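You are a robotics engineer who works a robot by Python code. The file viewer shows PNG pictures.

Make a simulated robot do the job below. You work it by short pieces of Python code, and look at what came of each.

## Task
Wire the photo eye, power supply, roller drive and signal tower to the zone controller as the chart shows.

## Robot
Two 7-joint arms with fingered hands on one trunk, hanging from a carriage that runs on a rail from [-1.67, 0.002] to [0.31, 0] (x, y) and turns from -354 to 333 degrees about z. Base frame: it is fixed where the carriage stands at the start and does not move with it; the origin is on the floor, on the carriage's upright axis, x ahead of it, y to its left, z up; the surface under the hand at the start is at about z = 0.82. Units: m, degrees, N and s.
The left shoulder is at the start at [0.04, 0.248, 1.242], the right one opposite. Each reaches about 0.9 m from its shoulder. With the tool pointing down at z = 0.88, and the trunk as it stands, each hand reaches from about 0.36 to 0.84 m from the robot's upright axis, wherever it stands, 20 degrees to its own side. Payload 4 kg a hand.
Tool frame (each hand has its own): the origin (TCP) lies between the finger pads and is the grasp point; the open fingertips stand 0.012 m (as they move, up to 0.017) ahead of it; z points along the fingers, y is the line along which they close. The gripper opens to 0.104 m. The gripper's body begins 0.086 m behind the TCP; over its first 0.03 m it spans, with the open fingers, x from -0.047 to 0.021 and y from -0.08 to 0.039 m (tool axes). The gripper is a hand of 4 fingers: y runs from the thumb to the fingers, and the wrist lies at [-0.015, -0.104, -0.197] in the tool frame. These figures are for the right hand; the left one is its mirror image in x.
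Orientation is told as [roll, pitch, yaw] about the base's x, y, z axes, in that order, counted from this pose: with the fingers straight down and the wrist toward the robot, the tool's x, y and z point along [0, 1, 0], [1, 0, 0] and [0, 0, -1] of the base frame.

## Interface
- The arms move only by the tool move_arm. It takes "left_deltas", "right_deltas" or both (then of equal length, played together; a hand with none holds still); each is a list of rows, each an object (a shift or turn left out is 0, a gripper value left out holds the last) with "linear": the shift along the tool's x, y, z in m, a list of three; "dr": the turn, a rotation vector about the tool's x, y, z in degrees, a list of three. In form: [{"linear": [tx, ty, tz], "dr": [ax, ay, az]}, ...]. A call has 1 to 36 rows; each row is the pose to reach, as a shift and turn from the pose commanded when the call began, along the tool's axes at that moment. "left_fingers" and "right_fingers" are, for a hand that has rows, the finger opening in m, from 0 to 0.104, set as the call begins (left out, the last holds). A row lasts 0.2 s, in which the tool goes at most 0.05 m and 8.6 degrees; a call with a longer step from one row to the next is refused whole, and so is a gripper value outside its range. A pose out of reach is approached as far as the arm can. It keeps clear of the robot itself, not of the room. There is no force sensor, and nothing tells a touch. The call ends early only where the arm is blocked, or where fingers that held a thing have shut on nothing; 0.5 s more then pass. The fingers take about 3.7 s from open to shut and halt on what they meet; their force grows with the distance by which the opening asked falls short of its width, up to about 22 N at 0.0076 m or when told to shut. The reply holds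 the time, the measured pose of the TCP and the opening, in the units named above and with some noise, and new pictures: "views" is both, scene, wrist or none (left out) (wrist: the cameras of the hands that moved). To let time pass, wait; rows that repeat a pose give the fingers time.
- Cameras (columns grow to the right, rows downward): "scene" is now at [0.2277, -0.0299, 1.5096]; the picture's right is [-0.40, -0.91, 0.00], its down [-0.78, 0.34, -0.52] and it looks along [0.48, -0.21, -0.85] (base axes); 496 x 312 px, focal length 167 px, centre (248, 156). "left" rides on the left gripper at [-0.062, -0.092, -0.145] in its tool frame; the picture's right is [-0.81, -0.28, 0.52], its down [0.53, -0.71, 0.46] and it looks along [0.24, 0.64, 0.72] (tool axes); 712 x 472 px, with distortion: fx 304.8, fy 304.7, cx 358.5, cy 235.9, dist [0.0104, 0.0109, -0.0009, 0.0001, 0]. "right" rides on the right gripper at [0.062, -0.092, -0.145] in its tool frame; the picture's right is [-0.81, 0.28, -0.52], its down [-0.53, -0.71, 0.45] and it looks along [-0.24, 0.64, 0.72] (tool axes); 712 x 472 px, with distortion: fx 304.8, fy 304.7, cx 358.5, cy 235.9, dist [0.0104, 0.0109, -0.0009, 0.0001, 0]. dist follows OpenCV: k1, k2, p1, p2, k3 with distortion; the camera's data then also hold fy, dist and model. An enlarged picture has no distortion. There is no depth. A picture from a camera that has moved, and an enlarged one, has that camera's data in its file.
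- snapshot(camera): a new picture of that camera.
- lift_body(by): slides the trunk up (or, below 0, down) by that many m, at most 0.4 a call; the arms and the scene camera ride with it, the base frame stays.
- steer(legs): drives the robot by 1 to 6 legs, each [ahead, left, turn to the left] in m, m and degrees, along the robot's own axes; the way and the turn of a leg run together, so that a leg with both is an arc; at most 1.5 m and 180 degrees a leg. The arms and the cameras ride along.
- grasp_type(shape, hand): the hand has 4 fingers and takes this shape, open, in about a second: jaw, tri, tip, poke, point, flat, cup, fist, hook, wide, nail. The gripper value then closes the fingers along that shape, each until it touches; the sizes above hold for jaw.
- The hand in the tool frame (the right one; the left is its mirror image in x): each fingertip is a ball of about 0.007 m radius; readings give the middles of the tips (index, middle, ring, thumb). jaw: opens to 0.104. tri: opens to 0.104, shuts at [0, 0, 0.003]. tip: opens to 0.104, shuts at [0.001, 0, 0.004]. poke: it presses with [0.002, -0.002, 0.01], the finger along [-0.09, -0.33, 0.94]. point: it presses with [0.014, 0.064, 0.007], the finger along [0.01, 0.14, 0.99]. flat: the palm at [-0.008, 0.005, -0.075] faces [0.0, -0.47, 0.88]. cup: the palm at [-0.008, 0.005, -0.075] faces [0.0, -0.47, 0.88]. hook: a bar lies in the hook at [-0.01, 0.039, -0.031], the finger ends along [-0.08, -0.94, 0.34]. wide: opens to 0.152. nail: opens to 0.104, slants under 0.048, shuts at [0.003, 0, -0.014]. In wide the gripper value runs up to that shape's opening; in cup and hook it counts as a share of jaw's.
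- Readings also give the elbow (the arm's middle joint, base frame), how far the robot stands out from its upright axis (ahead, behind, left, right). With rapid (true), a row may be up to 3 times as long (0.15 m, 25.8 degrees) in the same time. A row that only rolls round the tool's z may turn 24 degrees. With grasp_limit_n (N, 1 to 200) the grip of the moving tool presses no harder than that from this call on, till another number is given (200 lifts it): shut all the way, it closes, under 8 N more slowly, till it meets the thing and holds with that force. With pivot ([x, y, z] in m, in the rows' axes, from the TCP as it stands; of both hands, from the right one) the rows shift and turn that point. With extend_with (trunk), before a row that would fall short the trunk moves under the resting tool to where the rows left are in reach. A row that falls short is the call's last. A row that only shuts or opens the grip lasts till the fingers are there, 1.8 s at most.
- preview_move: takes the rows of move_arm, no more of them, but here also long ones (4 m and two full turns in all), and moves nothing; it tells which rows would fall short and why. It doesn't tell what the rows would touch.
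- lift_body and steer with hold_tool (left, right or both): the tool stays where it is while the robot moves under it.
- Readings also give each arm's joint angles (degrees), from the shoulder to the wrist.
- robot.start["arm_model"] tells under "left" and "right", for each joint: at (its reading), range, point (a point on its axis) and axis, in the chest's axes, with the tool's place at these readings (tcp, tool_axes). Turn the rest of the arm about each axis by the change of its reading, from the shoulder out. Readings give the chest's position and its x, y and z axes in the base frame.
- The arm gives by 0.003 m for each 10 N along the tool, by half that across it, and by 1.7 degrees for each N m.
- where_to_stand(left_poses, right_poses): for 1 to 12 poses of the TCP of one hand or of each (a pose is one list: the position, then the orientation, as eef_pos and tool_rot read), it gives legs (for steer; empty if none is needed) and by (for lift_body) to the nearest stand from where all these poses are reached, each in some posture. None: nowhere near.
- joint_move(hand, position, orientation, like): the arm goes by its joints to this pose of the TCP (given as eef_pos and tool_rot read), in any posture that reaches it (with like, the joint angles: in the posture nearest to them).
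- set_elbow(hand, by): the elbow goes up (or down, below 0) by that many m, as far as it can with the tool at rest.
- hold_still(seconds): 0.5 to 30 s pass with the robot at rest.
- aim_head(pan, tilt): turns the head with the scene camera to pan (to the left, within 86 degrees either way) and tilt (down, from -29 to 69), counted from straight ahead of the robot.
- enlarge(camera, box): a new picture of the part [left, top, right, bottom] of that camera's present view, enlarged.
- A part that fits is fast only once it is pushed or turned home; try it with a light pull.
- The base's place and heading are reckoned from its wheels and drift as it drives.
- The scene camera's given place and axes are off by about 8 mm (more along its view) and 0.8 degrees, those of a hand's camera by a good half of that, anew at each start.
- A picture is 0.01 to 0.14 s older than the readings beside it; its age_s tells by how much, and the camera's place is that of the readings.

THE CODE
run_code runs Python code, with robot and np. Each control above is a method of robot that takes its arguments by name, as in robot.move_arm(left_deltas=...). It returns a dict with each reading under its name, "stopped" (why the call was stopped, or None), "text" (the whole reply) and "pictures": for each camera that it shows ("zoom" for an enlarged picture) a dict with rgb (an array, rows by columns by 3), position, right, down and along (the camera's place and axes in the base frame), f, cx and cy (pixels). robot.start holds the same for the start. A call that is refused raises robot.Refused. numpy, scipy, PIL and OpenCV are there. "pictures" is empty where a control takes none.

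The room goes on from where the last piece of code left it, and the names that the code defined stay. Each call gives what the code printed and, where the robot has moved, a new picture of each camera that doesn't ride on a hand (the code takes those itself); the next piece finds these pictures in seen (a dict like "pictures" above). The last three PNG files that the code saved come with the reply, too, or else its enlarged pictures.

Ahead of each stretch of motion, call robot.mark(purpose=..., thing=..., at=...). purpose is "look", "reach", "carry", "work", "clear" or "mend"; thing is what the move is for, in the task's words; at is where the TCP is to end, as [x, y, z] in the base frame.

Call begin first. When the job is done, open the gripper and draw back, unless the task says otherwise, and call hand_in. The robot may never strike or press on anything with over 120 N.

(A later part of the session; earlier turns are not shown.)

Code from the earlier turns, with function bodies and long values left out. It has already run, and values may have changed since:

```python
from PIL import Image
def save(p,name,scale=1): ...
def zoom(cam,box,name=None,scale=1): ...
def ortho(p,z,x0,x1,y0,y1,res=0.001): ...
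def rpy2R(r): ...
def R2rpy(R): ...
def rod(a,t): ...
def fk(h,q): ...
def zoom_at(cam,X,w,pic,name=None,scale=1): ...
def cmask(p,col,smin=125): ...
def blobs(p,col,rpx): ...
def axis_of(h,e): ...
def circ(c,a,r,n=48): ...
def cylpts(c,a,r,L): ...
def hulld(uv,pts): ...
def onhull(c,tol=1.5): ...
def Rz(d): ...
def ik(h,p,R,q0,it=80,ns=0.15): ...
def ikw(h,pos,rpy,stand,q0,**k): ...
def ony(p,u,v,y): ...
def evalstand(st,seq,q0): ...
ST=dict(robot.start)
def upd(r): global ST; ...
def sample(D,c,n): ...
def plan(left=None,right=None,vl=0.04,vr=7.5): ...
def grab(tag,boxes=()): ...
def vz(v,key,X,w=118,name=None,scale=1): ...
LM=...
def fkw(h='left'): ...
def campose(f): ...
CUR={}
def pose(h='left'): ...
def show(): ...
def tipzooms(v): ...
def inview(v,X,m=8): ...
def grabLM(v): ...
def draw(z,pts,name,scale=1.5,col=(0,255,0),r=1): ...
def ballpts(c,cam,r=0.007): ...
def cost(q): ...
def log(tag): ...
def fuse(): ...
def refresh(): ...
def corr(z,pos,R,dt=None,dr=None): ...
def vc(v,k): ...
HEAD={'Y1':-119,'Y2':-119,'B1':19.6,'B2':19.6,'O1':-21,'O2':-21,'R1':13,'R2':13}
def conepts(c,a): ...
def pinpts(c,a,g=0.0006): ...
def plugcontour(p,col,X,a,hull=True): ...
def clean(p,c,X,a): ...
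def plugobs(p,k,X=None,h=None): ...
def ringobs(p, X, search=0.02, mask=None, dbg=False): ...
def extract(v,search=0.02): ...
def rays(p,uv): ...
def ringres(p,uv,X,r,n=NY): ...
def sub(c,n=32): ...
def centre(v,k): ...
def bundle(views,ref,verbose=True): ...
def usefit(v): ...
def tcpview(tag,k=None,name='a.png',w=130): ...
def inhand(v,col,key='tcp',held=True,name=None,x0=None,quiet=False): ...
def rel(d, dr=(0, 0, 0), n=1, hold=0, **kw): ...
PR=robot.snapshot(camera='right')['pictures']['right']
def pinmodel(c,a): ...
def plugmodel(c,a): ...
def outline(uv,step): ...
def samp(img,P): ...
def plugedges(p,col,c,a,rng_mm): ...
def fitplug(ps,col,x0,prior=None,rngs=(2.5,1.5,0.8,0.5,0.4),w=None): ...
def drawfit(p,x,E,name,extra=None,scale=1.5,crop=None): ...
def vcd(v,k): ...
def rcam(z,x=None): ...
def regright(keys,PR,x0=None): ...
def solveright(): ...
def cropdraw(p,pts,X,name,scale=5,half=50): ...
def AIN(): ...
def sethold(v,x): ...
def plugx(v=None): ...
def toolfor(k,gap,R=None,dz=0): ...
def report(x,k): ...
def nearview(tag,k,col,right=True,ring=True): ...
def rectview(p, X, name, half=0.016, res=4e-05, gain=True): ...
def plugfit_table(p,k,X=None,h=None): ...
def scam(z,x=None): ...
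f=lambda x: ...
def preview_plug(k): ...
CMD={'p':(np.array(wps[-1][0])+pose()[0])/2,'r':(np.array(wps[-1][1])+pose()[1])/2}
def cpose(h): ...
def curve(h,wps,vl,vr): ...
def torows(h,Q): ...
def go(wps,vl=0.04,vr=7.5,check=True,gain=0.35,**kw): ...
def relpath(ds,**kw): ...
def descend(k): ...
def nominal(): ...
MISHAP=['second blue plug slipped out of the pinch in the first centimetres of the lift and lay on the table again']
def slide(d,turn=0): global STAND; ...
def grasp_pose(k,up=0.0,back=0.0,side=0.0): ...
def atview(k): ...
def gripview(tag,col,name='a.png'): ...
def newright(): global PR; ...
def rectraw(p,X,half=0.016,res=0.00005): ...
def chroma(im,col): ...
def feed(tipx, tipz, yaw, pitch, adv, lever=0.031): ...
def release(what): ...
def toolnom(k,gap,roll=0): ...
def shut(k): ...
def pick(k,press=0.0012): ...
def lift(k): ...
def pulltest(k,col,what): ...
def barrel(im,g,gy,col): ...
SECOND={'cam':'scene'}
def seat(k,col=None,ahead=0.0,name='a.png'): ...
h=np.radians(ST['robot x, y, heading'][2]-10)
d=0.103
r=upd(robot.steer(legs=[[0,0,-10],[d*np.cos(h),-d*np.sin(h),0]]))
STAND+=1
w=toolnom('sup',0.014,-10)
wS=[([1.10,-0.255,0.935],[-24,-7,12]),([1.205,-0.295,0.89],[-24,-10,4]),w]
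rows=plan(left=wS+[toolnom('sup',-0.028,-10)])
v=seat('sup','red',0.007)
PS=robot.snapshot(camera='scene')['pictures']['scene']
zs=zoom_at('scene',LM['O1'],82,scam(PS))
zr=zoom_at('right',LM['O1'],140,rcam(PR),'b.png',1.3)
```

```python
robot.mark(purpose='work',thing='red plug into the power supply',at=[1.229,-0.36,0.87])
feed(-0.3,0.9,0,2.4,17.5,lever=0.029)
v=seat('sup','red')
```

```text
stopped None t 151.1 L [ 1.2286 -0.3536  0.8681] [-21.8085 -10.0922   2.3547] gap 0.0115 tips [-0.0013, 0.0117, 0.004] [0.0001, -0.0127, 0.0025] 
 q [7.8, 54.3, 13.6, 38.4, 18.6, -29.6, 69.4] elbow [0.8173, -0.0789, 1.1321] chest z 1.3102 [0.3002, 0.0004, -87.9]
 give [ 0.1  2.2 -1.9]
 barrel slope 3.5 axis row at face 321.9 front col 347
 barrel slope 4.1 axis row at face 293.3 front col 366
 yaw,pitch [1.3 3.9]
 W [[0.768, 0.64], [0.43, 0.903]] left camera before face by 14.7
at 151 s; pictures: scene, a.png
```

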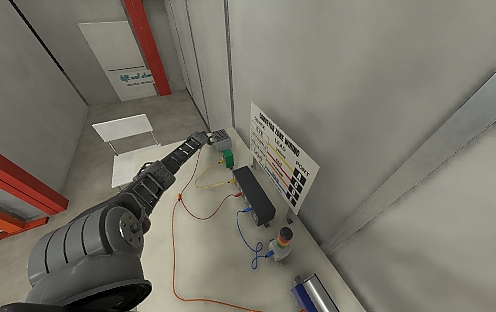

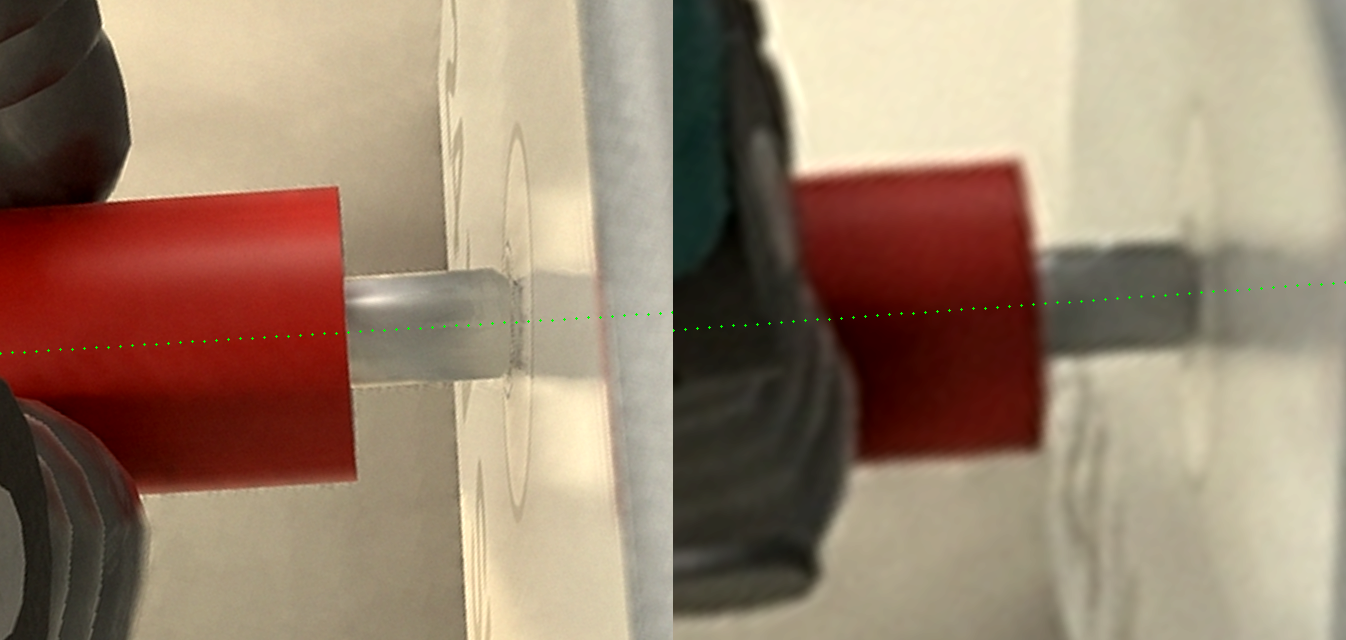

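```python
relpath([[0.0002,-0.001,0.0015],[0.0002,-0.003,0.0017]])
relpath([[0,-0.001,0],[-0.0004,-0.004,0],[-0.001,-0.007,0]],left_fingers=0.0,grasp_limit_n=200)
v=seat('sup','red')
```

```text
stopped None t 151.9 L [ 1.228  -0.3557  0.8701] [-21.6813 -10.1168   2.2842] gap 0.0111 tips [-0.0007, 0.0108, 0.0039] [0.0003, -0.0126, 0.0026] 
 q [8.5, 54.3, 13.3, 38.1, 18.4, -29.8, 69.2] elbow [0.8185, -0.0813, 1.1339] chest z 1.3112 [0.3002, 0.0004, -87.9]
 give [-0.7  3.1 -1.7]
stopped None t 152.9 L [ 1.2291 -0.3587  0.8693] [-21.1131 -10.1395   2.1455] gap 0.0084 tips [-0.0007, 0.0108, 0.0039] [0.0014, -0.0098, 0.0015] 
 q [11.1, 54.2, 12.1, 36.1, 17.9, -29.6, 68.2] elbow [0.8169, -0.0868, 1.1341] chest z 1.3113 [0.3002, 0.0004, -87.9]
 give [ 1.4  7.2 -2.4]
 barrel slope 1.3 axis row at face 315.1 front col 388
 barrel slope 4.4 axis row at face 300.6 front col 451
 yaw,pitch [-3.8  6.7]
 W [[0.771, 0.636], [0.43, 0.903]] left camera before face by 8.1
at 153 s; pictures: scene, a.png
```

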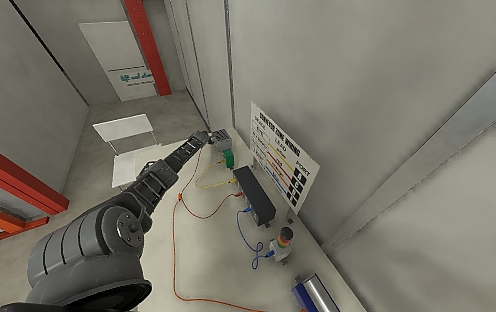

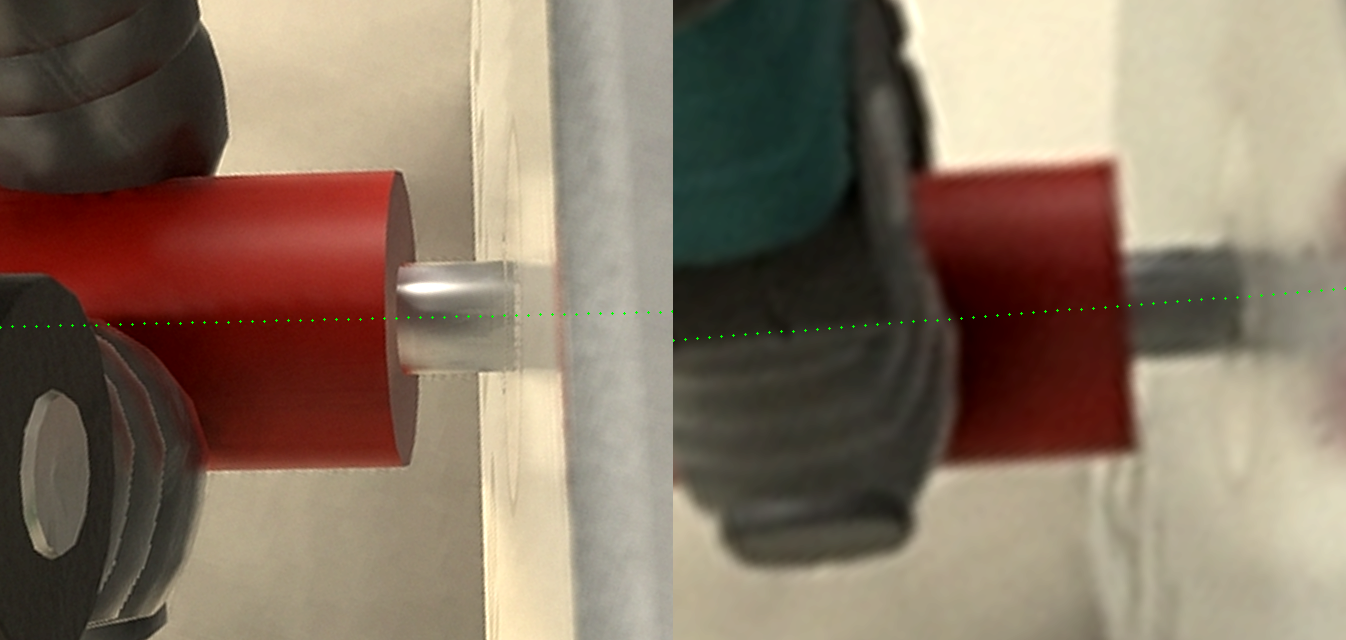

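```python
relpath([[-0.0012,-0.0003,0.0018],[-0.0022,-0.0015,0.0033]])
v=seat('sup','red')
```

```text
stopped None t 153.8 L [ 1.2256 -0.3599  0.8728] [-21.0026 -10.2186   2.2038] gap 0.0083 tips [-0.0016, 0.0122, 0.0036] [0.0003, -0.0103, 0.0019] 
 q [9.2, 54.2, 12.9, 38.8, 17.2, -31.2, 69.7] elbow [0.8167, -0.0812, 1.134] chest z 1.3113 [0.3002, 0.0004, -87.9]
 give [ 0.1  7.4 -2.2]
 barrel slope 0.4 axis row at face 326.1 front col 431
 barrel slope -1.0 axis row at face 296.8 front col 493
 yaw,pitch [ 2.5 -2.3]
 W [[0.769, 0.639], [0.43, 0.903]] left camera before face by 6.4
at 154 s; pictures: scene, a.png
```

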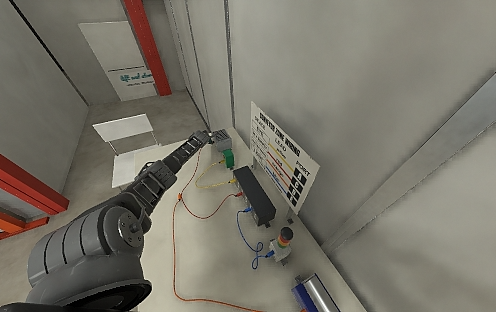

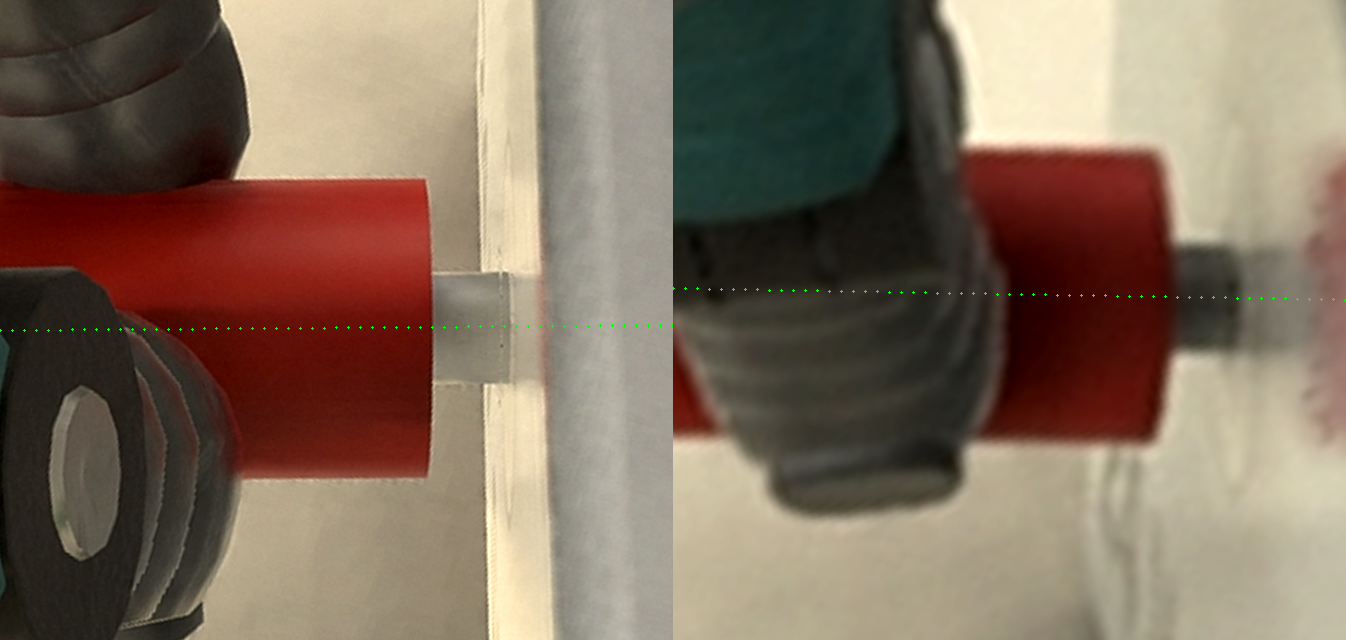

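```python
relpath([[0,-0.003,0],[-0.0004,-0.006,0],[-0.0008,-0.0085,0.0002]])
v=seat('sup','red')
```

```text
stopped None t 154.9 L [ 1.2259 -0.3728  0.8787] [-21.5125 -10.4211   2.022 ] gap 0.0053 tips [-0.0019, 0.007, 0.0031] [-0.0012, -0.0053, 0.001] 
 q [11.9, 54.0, 11.9, 37.7, 16.2, -31.1, 69.5] elbow [0.8194, -0.0898, 1.134] chest z 1.3119 [0.3001, 0.0004, -87.9]
 give [1.2 3.  3.5]
barrel fit failed ValueError('max() iterable argument is empty')
 barrel slope 5.1 axis row at face 317.3 front col 530
 W [[0.78, 0.626], [0.43, 0.903]] left camera before face by -4.7
at 155 s; pictures: scene, a.png
```

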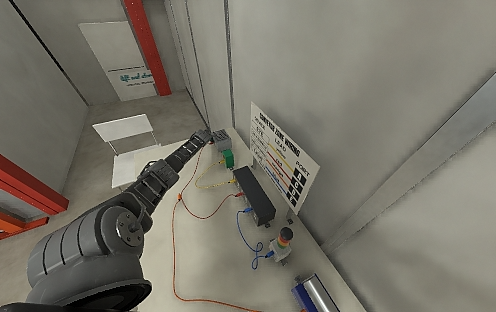

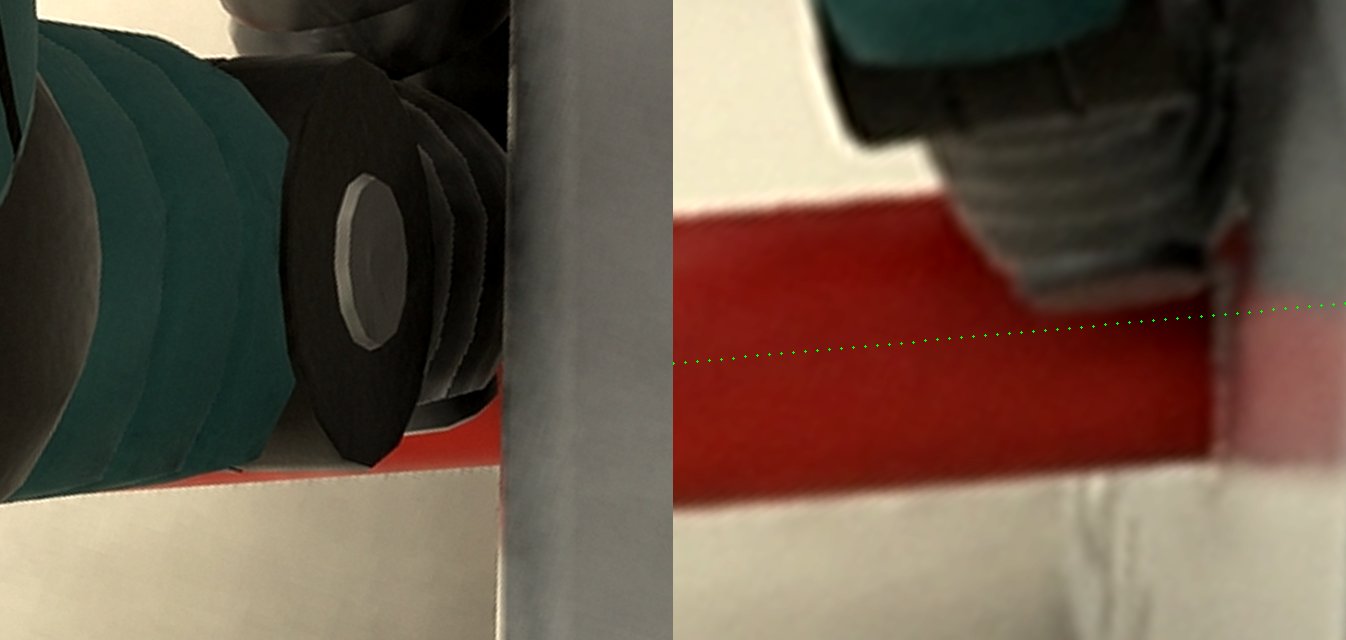

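```python
MISHAP.append('fingers slipped over the top of the red plug at the end of the push into the supply and touched its face')
robot.mark(purpose='mend',thing='red plug in the power supply (fingers slipped off)',at=[1.228,-0.359,0.868])
relpath([[0.0005,0.003,0.004],[0.001,0.007,0.005],[0.0015,0.012,0.004],[0.002,0.016,0.002]],left_fingers=0.023)
v=seat('sup','red')
```

```text
stopped None t 156.2 L [ 1.2255 -0.3587  0.8749] [-21.5899 -10.1197   1.9116] gap 0.023 tips [-0.0002, 0.0188, 0.0044] [0.0004, -0.0196, 0.0037] 
 q [7.3, 54.4, 14.1, 40.1, 18.4, -31.0, 69.3] elbow [0.816, -0.0769, 1.1311] chest z 1.3113 [0.3002, 0.0004, -87.9]
 give [-1.2  1.1 -2.3]
 barrel slope 3.7 axis row at face 316.6 front col 483
 barrel slope 4.0 axis row at face 308.7 front col 509
 yaw,pitch [1.9 3.6]
 W [[0.774, 0.633], [0.43, 0.903]] left camera before face by 9.9
at 156 s; pictures: scene, a.png
```

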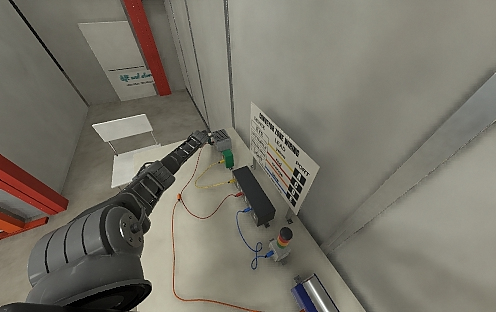

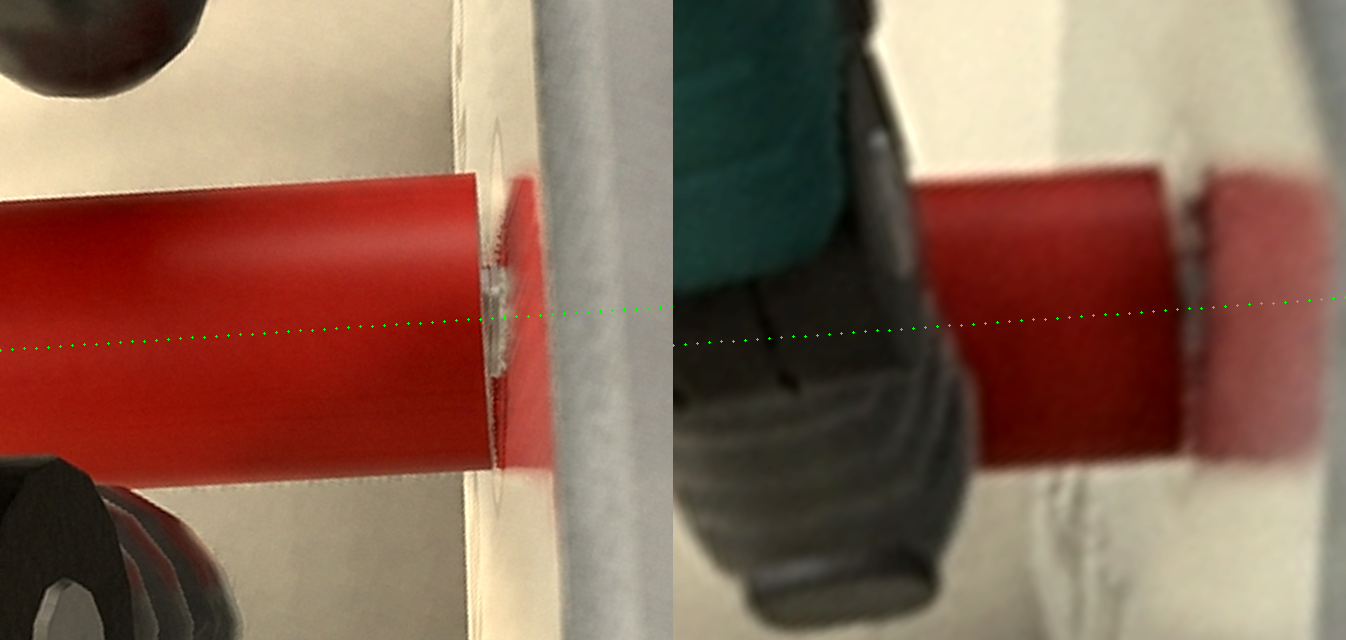

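```python
relpath([[0.0014,0,-0.004],[0.0025,0,-0.0078]])
relpath([[0,0,0]],left_fingers=0.0,grasp_limit_n=200)
v=seat('sup','red',name='b.png')
robot.mark(purpose='work',thing='red plug home in the power supply',at=[1.228,-0.361,0.868])
relpath([[0.0002,-0.002,0.001],[-0.0005,-0.0055,0.0014],[-0.001,-0.009,0.0016]])
v=seat('sup','red')
```

```text
stopped None t 157.1 L [ 1.2281 -0.3589  0.8665] [-21.5183 -10.1189   1.8891] gap 0.0229 tips [-0.0002, 0.0188, 0.0044] [0.0004, -0.0196, 0.0037] 
 q [10.3, 54.0, 12.7, 36.2, 18.3, -28.9, 67.8] elbow [0.8202, -0.0857, 1.1374] chest z 1.3113 [0.3002, 0.0004, -87.9]
 give [-1.1  0.9 -2.9]
stopped None t 158.4 L [ 1.2282 -0.3593  0.867 ] [-21.543  -10.1568   1.8899] gap 0.0097 tips [-0.0007, 0.0112, 0.0037] [-0.0002, -0.0125, 0.0021] 
 q [10.3, 54.0, 12.7, 36.3, 18.2, -28.9, 67.9] elbow [0.8202, -0.0857, 1.1374] chest z 1.3113 [0.3002, 0.0004, -87.9]
 give [-1.   0.5 -2.4]
 barrel slope 2.7 axis row at face 318.9 front col 563
 barrel slope 3.2 axis row at face 303.1 front col 473
 yaw,pitch [0.7 3.3]
 W [[0.763, 0.646], [0.43, 0.903]] left camera before face by 9.2
stopped None t 159.4 L [ 1.2299 -0.3619  0.868 ] [-21.1205 -10.1098   2.1174] gap 0.0093 tips [-0.0007, 0.0119, 0.0039] [0.0021, -0.0116, 0.0017] 
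 q [12.5, 53.9, 11.8, 35.0, 17.4, -29.3, 67.6] elbow [0.8196, -0.094, 1.1373] chest z 1.3118 [0.3002, 0.0004, -87.9]
 give [ 1.7  7.  -3. ]
 barrel slope -1.4 axis row at face 298.4 front col 513
 barrel slope 0.5 axis row at face 299.3 front col 614
 yaw,pitch [-3.8  2.4]
 W [[0.771, 0.637], [0.43, 0.903]] left camera before face by 5.0
at 159 s; pictures: scene, b.png, a.png
```

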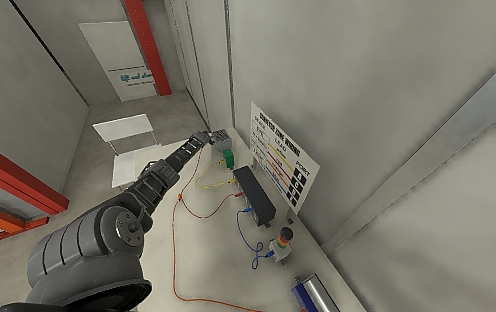

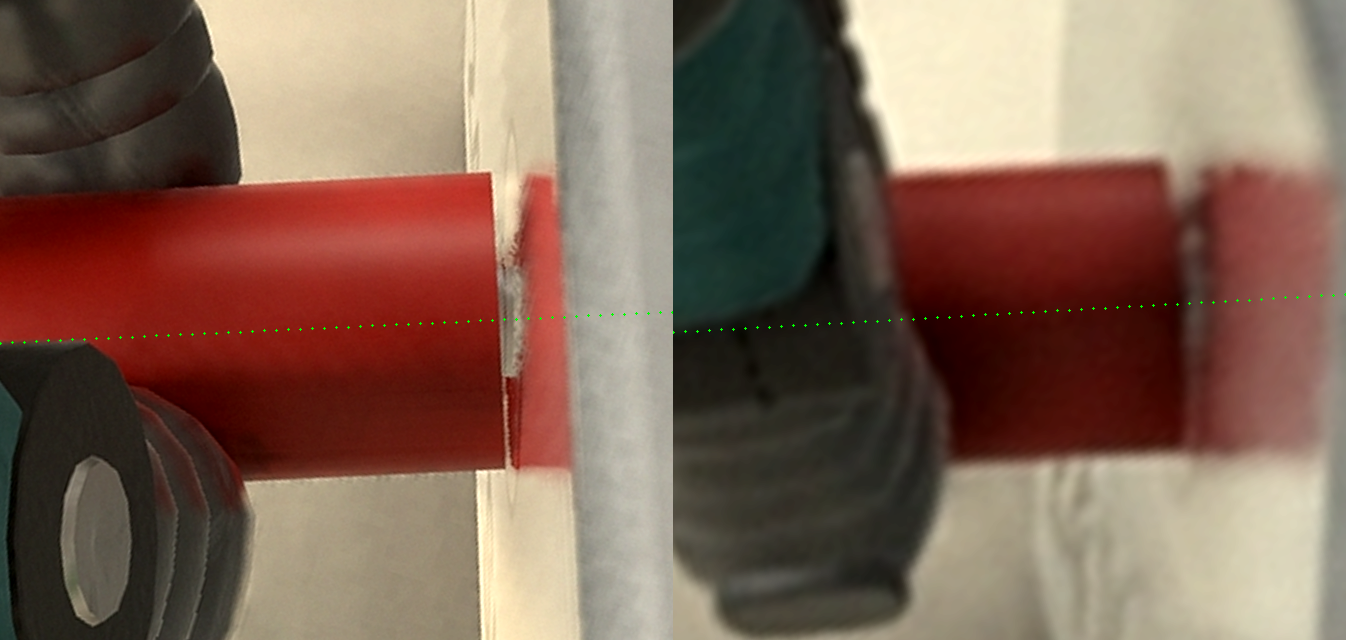

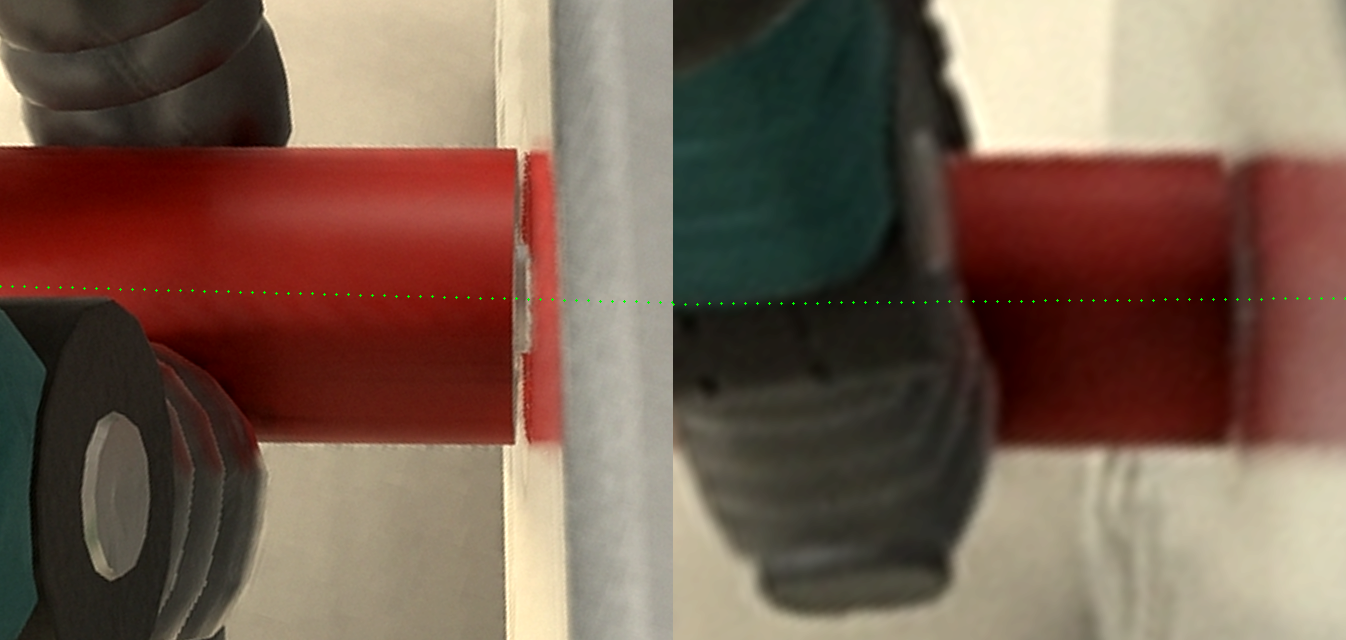

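```python
relpath([[-0.0013,-0.002,0.0005],[-0.002,-0.004,0.0008]])
v=seat('sup','red')
```

```text
stopped None t 160.3 L [ 1.2289 -0.3615  0.8678] [-20.8586 -10.1193   2.2671] gap 0.0093 tips [-0.0007, 0.0119, 0.0039] [0.0021, -0.0116, 0.0017] 
 q [12.7, 53.7, 11.8, 35.2, 16.5, -29.8, 68.2] elbow [0.8165, -0.0923, 1.1353] chest z 1.311 [0.3002, 0.0004, -87.9]
 give [ 2.7 11.3 -4. ]
 barrel slope -1.7 axis row at face 309.8 front col 520
 barrel slope -0.1 axis row at face 295.0 front col 631
 yaw,pitch [-3.5  1.5]
 W [[0.768, 0.64], [0.43, 0.903]] left camera before face by 4.3
at 160 s; pictures: scene, a.png
```

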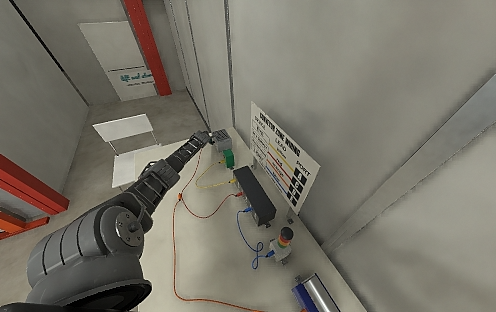

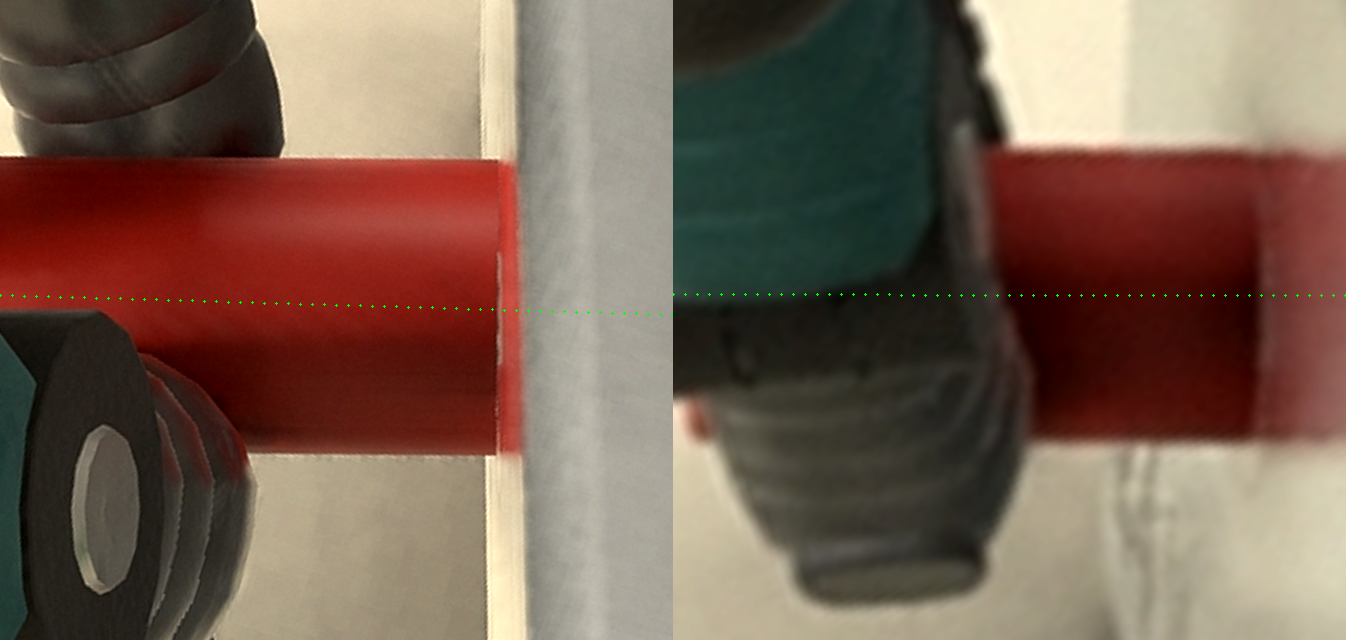

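```python
robot.mark(purpose='work',thing='light pull on the red plug in the power supply',at=[1.228,-0.359,0.868])
relpath([[0.0015,0.005,-0.0005],[0.003,0.0105,-0.001],[0.0043,0.0155,-0.0014]])
v=seat('sup','red')
newright();PS=robot.snapshot(camera='scene')['pictures']['scene']
X=np.array([0.937,-0.089,0.8273]);zs=zoom_at('scene',X,82,scam(PS));o=plugfit_table(scam(zs),'O1',X,-8);print(o)
LM['O1c']=o[0];HEAD['O1c']=o[1]
Image.fromarray(ortho(scam(zs),0.823,0.84,1.02,-0.18,-0.02,0.00025)).save('b.png')
zr=zoom_at('right',X,100,rcam(PR),'c.png',1.3)
```

```text
stopped None t 161.2 L [ 1.2282 -0.3597  0.868 ] [-21.6709 -10.1184   1.9124] gap 0.0093 tips [-0.0007, 0.0119, 0.0039] [-0.0014, -0.0115, 0.002] 
 q [9.7, 54.1, 13.2, 36.8, 18.6, -29.1, 67.7] elbow [0.8174, -0.0837, 1.1359] chest z 1.3108 [0.3001, 0.0004, -88.0]
 give [-2.3 -2.4 -2.4]
 barrel slope 0.5 axis row at face 315.3 front col 565
 barrel slope -0.1 axis row at face 296.3 front col 507
 yaw,pitch [ 1.2 -0.7]
 W [[0.766, 0.642], [0.43, 0.903]] left camera before face by 9.1
(array([ 0.9336, -0.0906,  0.8273]), np.float64(-7.540338200803128), np.float64(0.3001672787562768))
at 161 s; pictures: scene, a.png, b.png, c.png
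```

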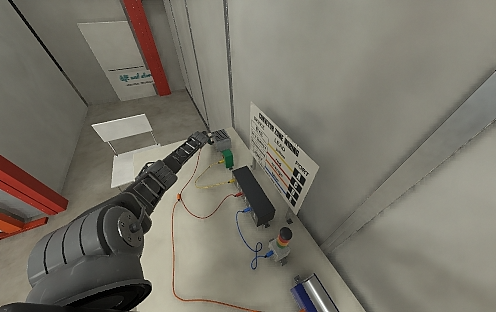

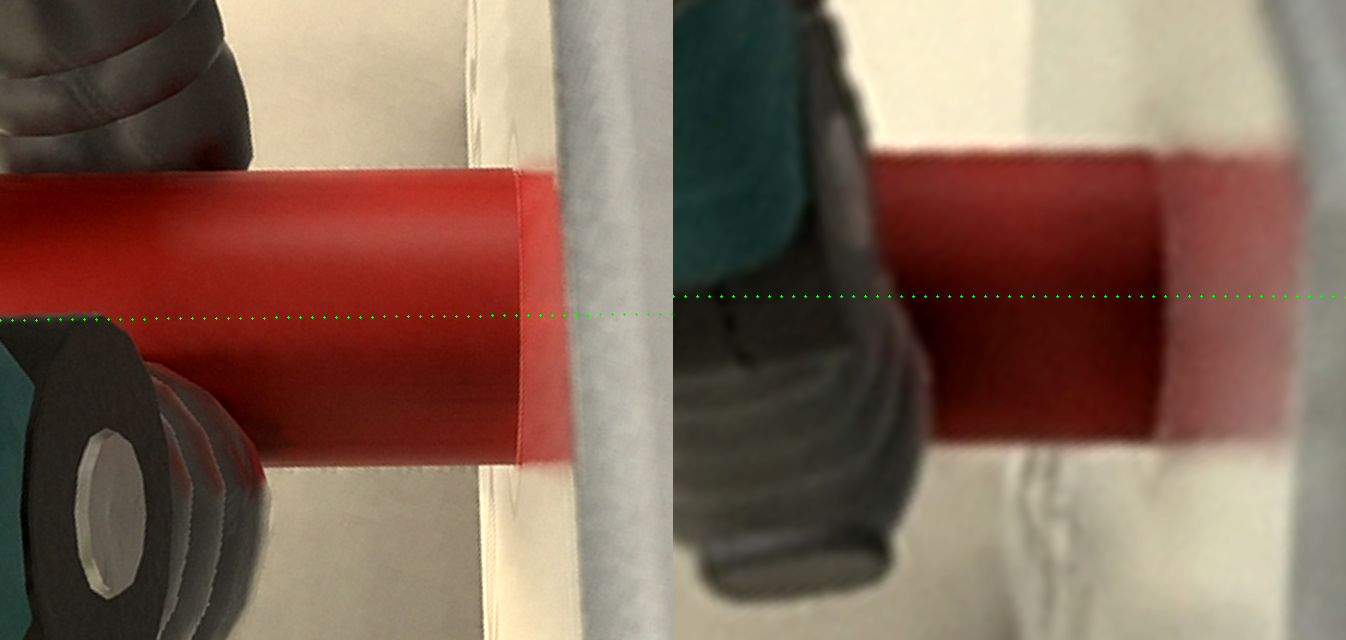

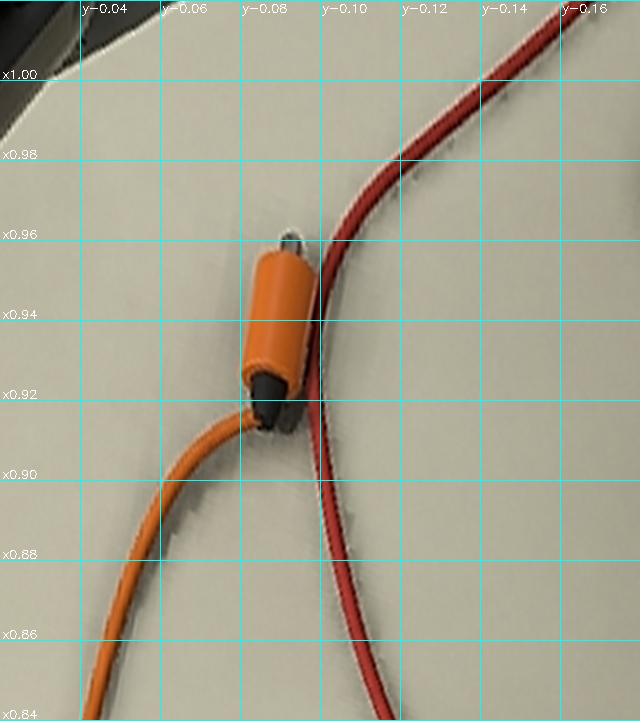

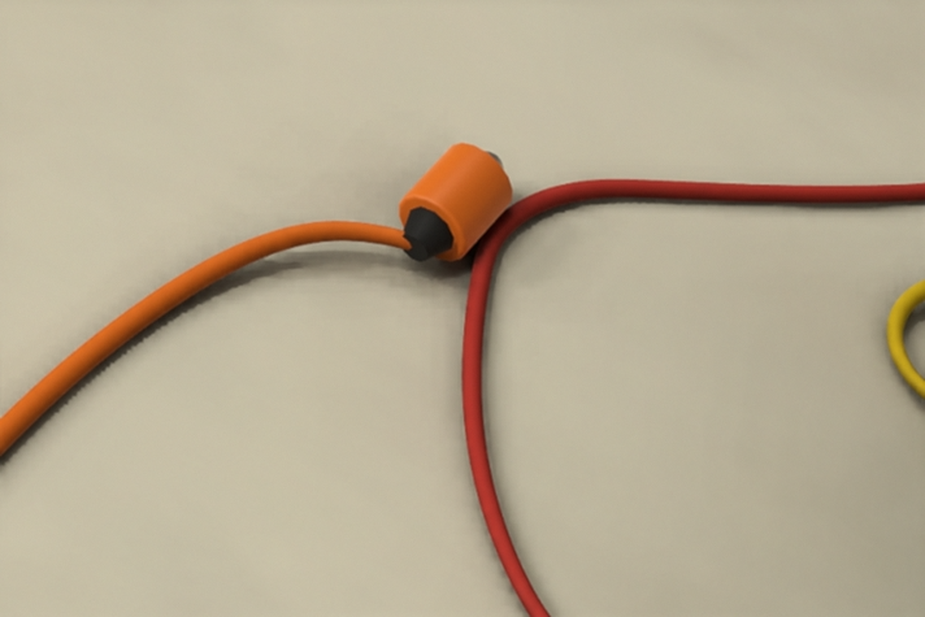

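```python
w0=release('red plug in the power supply')
robot.mark(purpose='reach',thing='orange lead, second plug',at=grasp_pose('O1c')[0].round(3).tolist())
go([w0,([1.08,-0.21,0.92],[-24,-4,42]),grasp_pose('O1c',0.035,0.018)])
v=preview_plug('O1c')
```

```text
stopped None t 162.5 L [ 1.2299 -0.357   0.8683] [-21.6115 -10.1249   1.9246] gap 0.0226 tips [-0.0002, 0.0194, 0.0037] [-0.0001, -0.0202, 0.0036] 
 q [9.6, 54.2, 13.3, 36.8, 18.7, -29.1, 67.6] elbow [0.8204, -0.0826, 1.1324] chest z 1.3108 [0.3002, 0.0004, -87.9]
 give [-0.7  0.4 -2.1]
stopped None t 165.8 L [ 0.9089 -0.0867  0.8635] [-24.3073   0.0047  86.3728] gap 0.0226 tips [-0.0002, 0.0194, 0.0037] [-0.0001, -0.0202, 0.0036] 
 q [-29.5, 8.1, 39.7, 116.9, -17.7, -112.4, 141.1] elbow [0.6071, 0.1048, 1.0233] chest z 1.3105 [0.3002, 0.0004, -87.9]
 landed off by [ 0.4  0.2 -2.6] [-0.31  0.   -0.09]
mask fit (array([ 0.9356, -0.0907,  0.8273]), np.float64(-8.977691439721522), np.float64(0.5356019030440372))
edge fit [ 0.9356 -0.0906  0.8273 -9.0305 -0.0013] was [ 0.9336 -0.0906  0.8273] -7.540338200803128
at 166 s; pictures: scene, b.png, a.png
```

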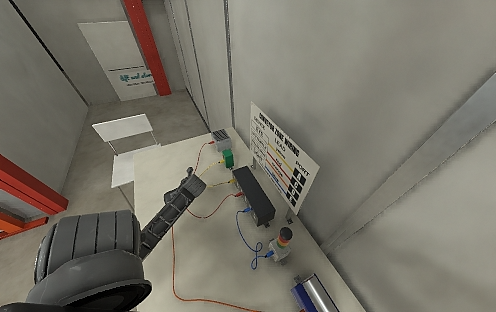

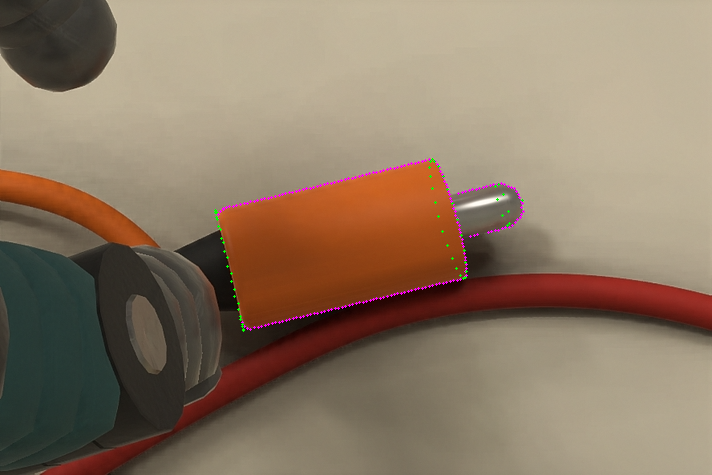

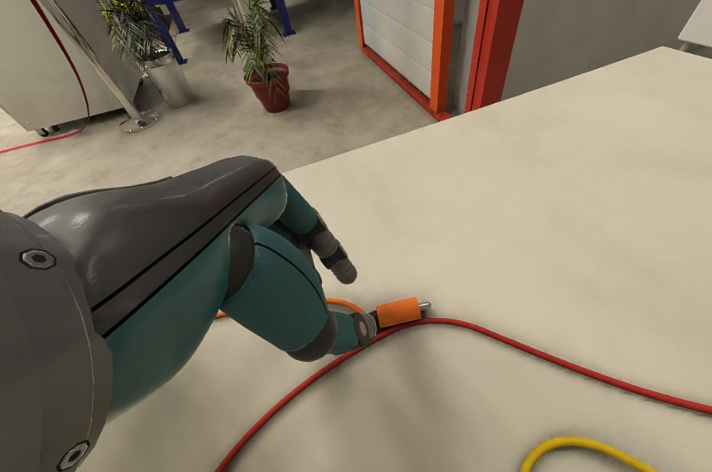

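```python
k='O1c'
go([grasp_pose(k,0.015,0.002,-0.0005),grasp_pose(k,-0.001,0.0008,-0.0005)],vl=0.016,gain=0)
o=atview(k);assert abs(o[0])<2.5 and 3.5<o[1]<8.5 and o[2]>-3.0,o
shut(k)
```

```text
stopped None t 167.1 L [ 0.9281 -0.0883  0.8323] [-23.9939  -0.1118  85.1598] gap 0.0225 tips [-0.0002, 0.0194, 0.0037] [-0.0002, -0.0193, 0.0029] 
 q [-27.8, 9.0, 39.8, 109.9, -17.7, -106.7, 141.1] elbow [0.6122, 0.0997, 1.0175] chest z 1.3107 [0.3001, 0.0004, -87.9]
 landed off by [0.6 1.1 2.2] [ 0.01 -0.11  0.19]
 on table: side,along,up [-0.5  6.4 -1.9] heading -9.2 144
stopped None t 168.6 L [ 0.9283 -0.0902  0.8316] [-24.0987   0.1149  85.158 ] gap 0.0067 tips [-0.0009, 0.0089, 0.0049] [-0.0005, -0.0165, 0.0026] 
 q [-27.7, 8.9, 39.8, 109.9, -17.7, -106.6, 141.2] elbow [0.617, 0.0949, 1.0196] chest z 1.3105 [0.3002, 0.0004, -87.9]
 give [ 0.8 -0.7  1.8]
 plug vs pinch side,along,up [-2.89  5.57 -1.76] yaw -1.3 pitch -0.4 edges 123 41
at 169 s; pictures: scene, a.png, b.png
```

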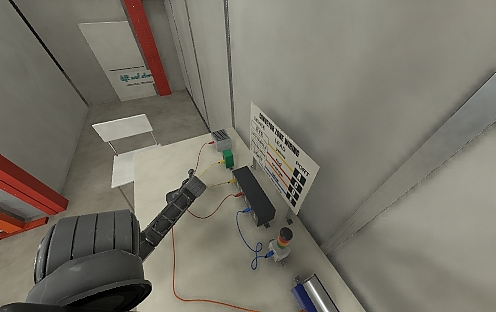

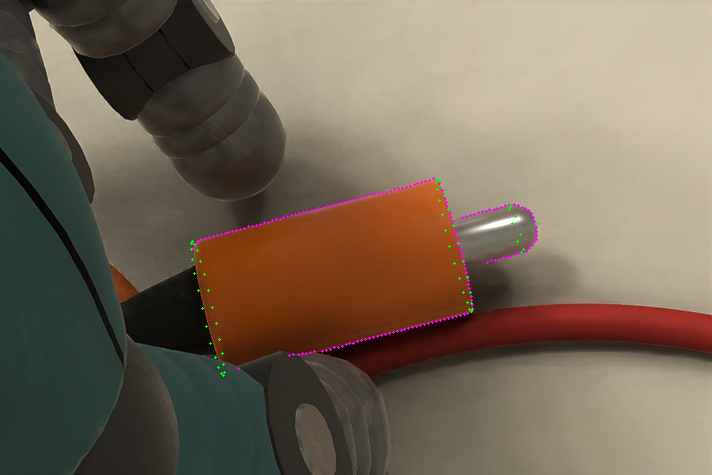

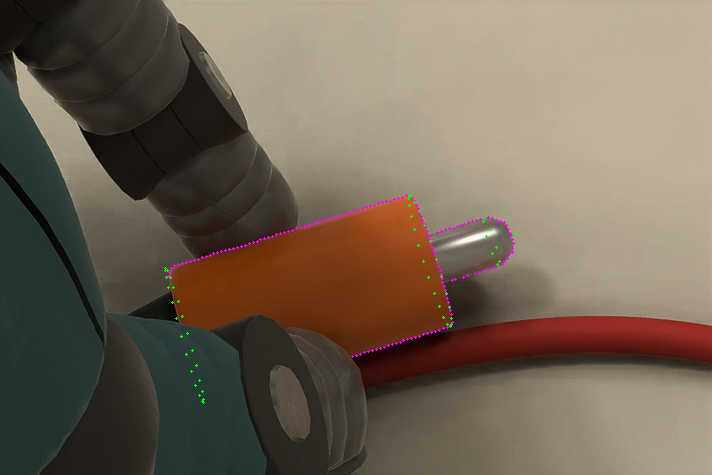

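```python
robot.mark(purpose='carry',thing='orange plug to port D of the zone controller',at=[0.747,-0.338,0.87])
lift('O1c');save(CUR['full'],'a.png')
```

```text
stopped None t 169.7 L [ 0.9269 -0.0873  0.8515] [-23.8566  -0.2305  85.0407] gap 0.0061 tips [-0.0011, 0.0086, 0.0051] [-0.0007, -0.0157, 0.0029] 
 q [-28.7, 9.6, 40.5, 112.8, -16.8, -109.3, 140.0] elbow [0.6179, 0.1015, 1.0248] chest z 1.3125 [0.3002, 0.0004, -87.9]
 give [-0.6  2.2 -0.3]
 plug vs pinch side,along,up [-3.07  5.2  -2.22] yaw -3.6 pitch -0.7 edges 122 42
at 170 s; pictures: scene, c.png, a.png
```

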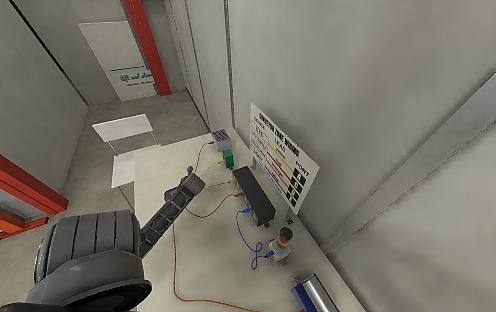

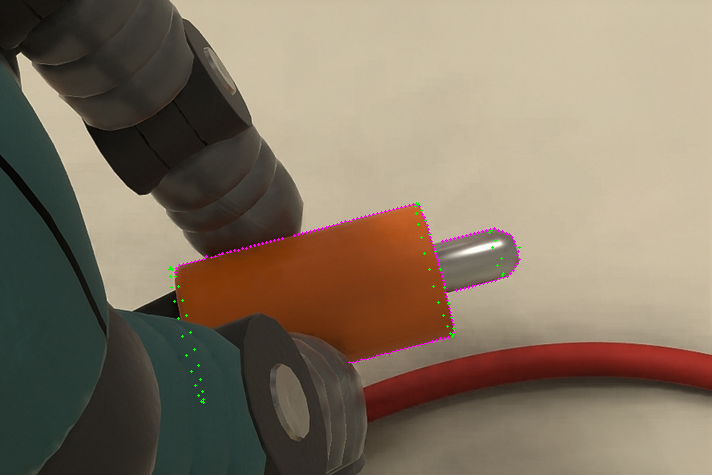

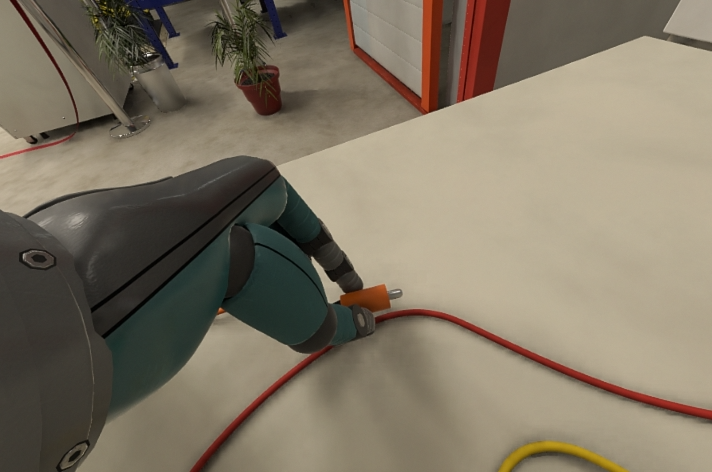

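```python
w=toolnom('D',0.012)
go([([0.90,-0.125,0.905],[-24,0,58]),([0.80,-0.255,0.915],[-24,0,16]),([0.753,-0.318,0.892],[-24,0,3.5]),w])
v=gripview('nearD','orange','b.png');save(v['full'],'c.png')
newright();v=seat('D','orange',0.006)
```

```text
stopped None t 172.9 L [ 0.7492 -0.3369  0.8719] [-23.8739  -0.0242   2.699 ] gap 0.0062 tips [-0.0011, 0.0086, 0.0051] [-0.0007, -0.0157, 0.0029] 
 q [-32.0, 25.9, 4.9, 127.5, -17.1, -82.4, 112.0] elbow [0.6892, 0.1006, 1.0488] chest z 1.3124 [0.3002, 0.0004, -87.9]
 landed off by [-1.4  1.2  1.5] [ 0.13 -0.02  0.2 ]
 plug vs pinch side,along,up [-3.14  4.99 -2.21] yaw -4.7 pitch -0.3 edges 123 42
 barrel slope -1.8 axis row at face 472.7 front col 253
 barrel slope -0.9 axis row at face 470.4 front col 232
 yaw,pitch [-2.5  0.9]
 W [[0.877, 0.48], [0.647, 0.762]] left camera before face by 37.2
at 173 s; pictures: scene, b.png, c.png, a.png
```

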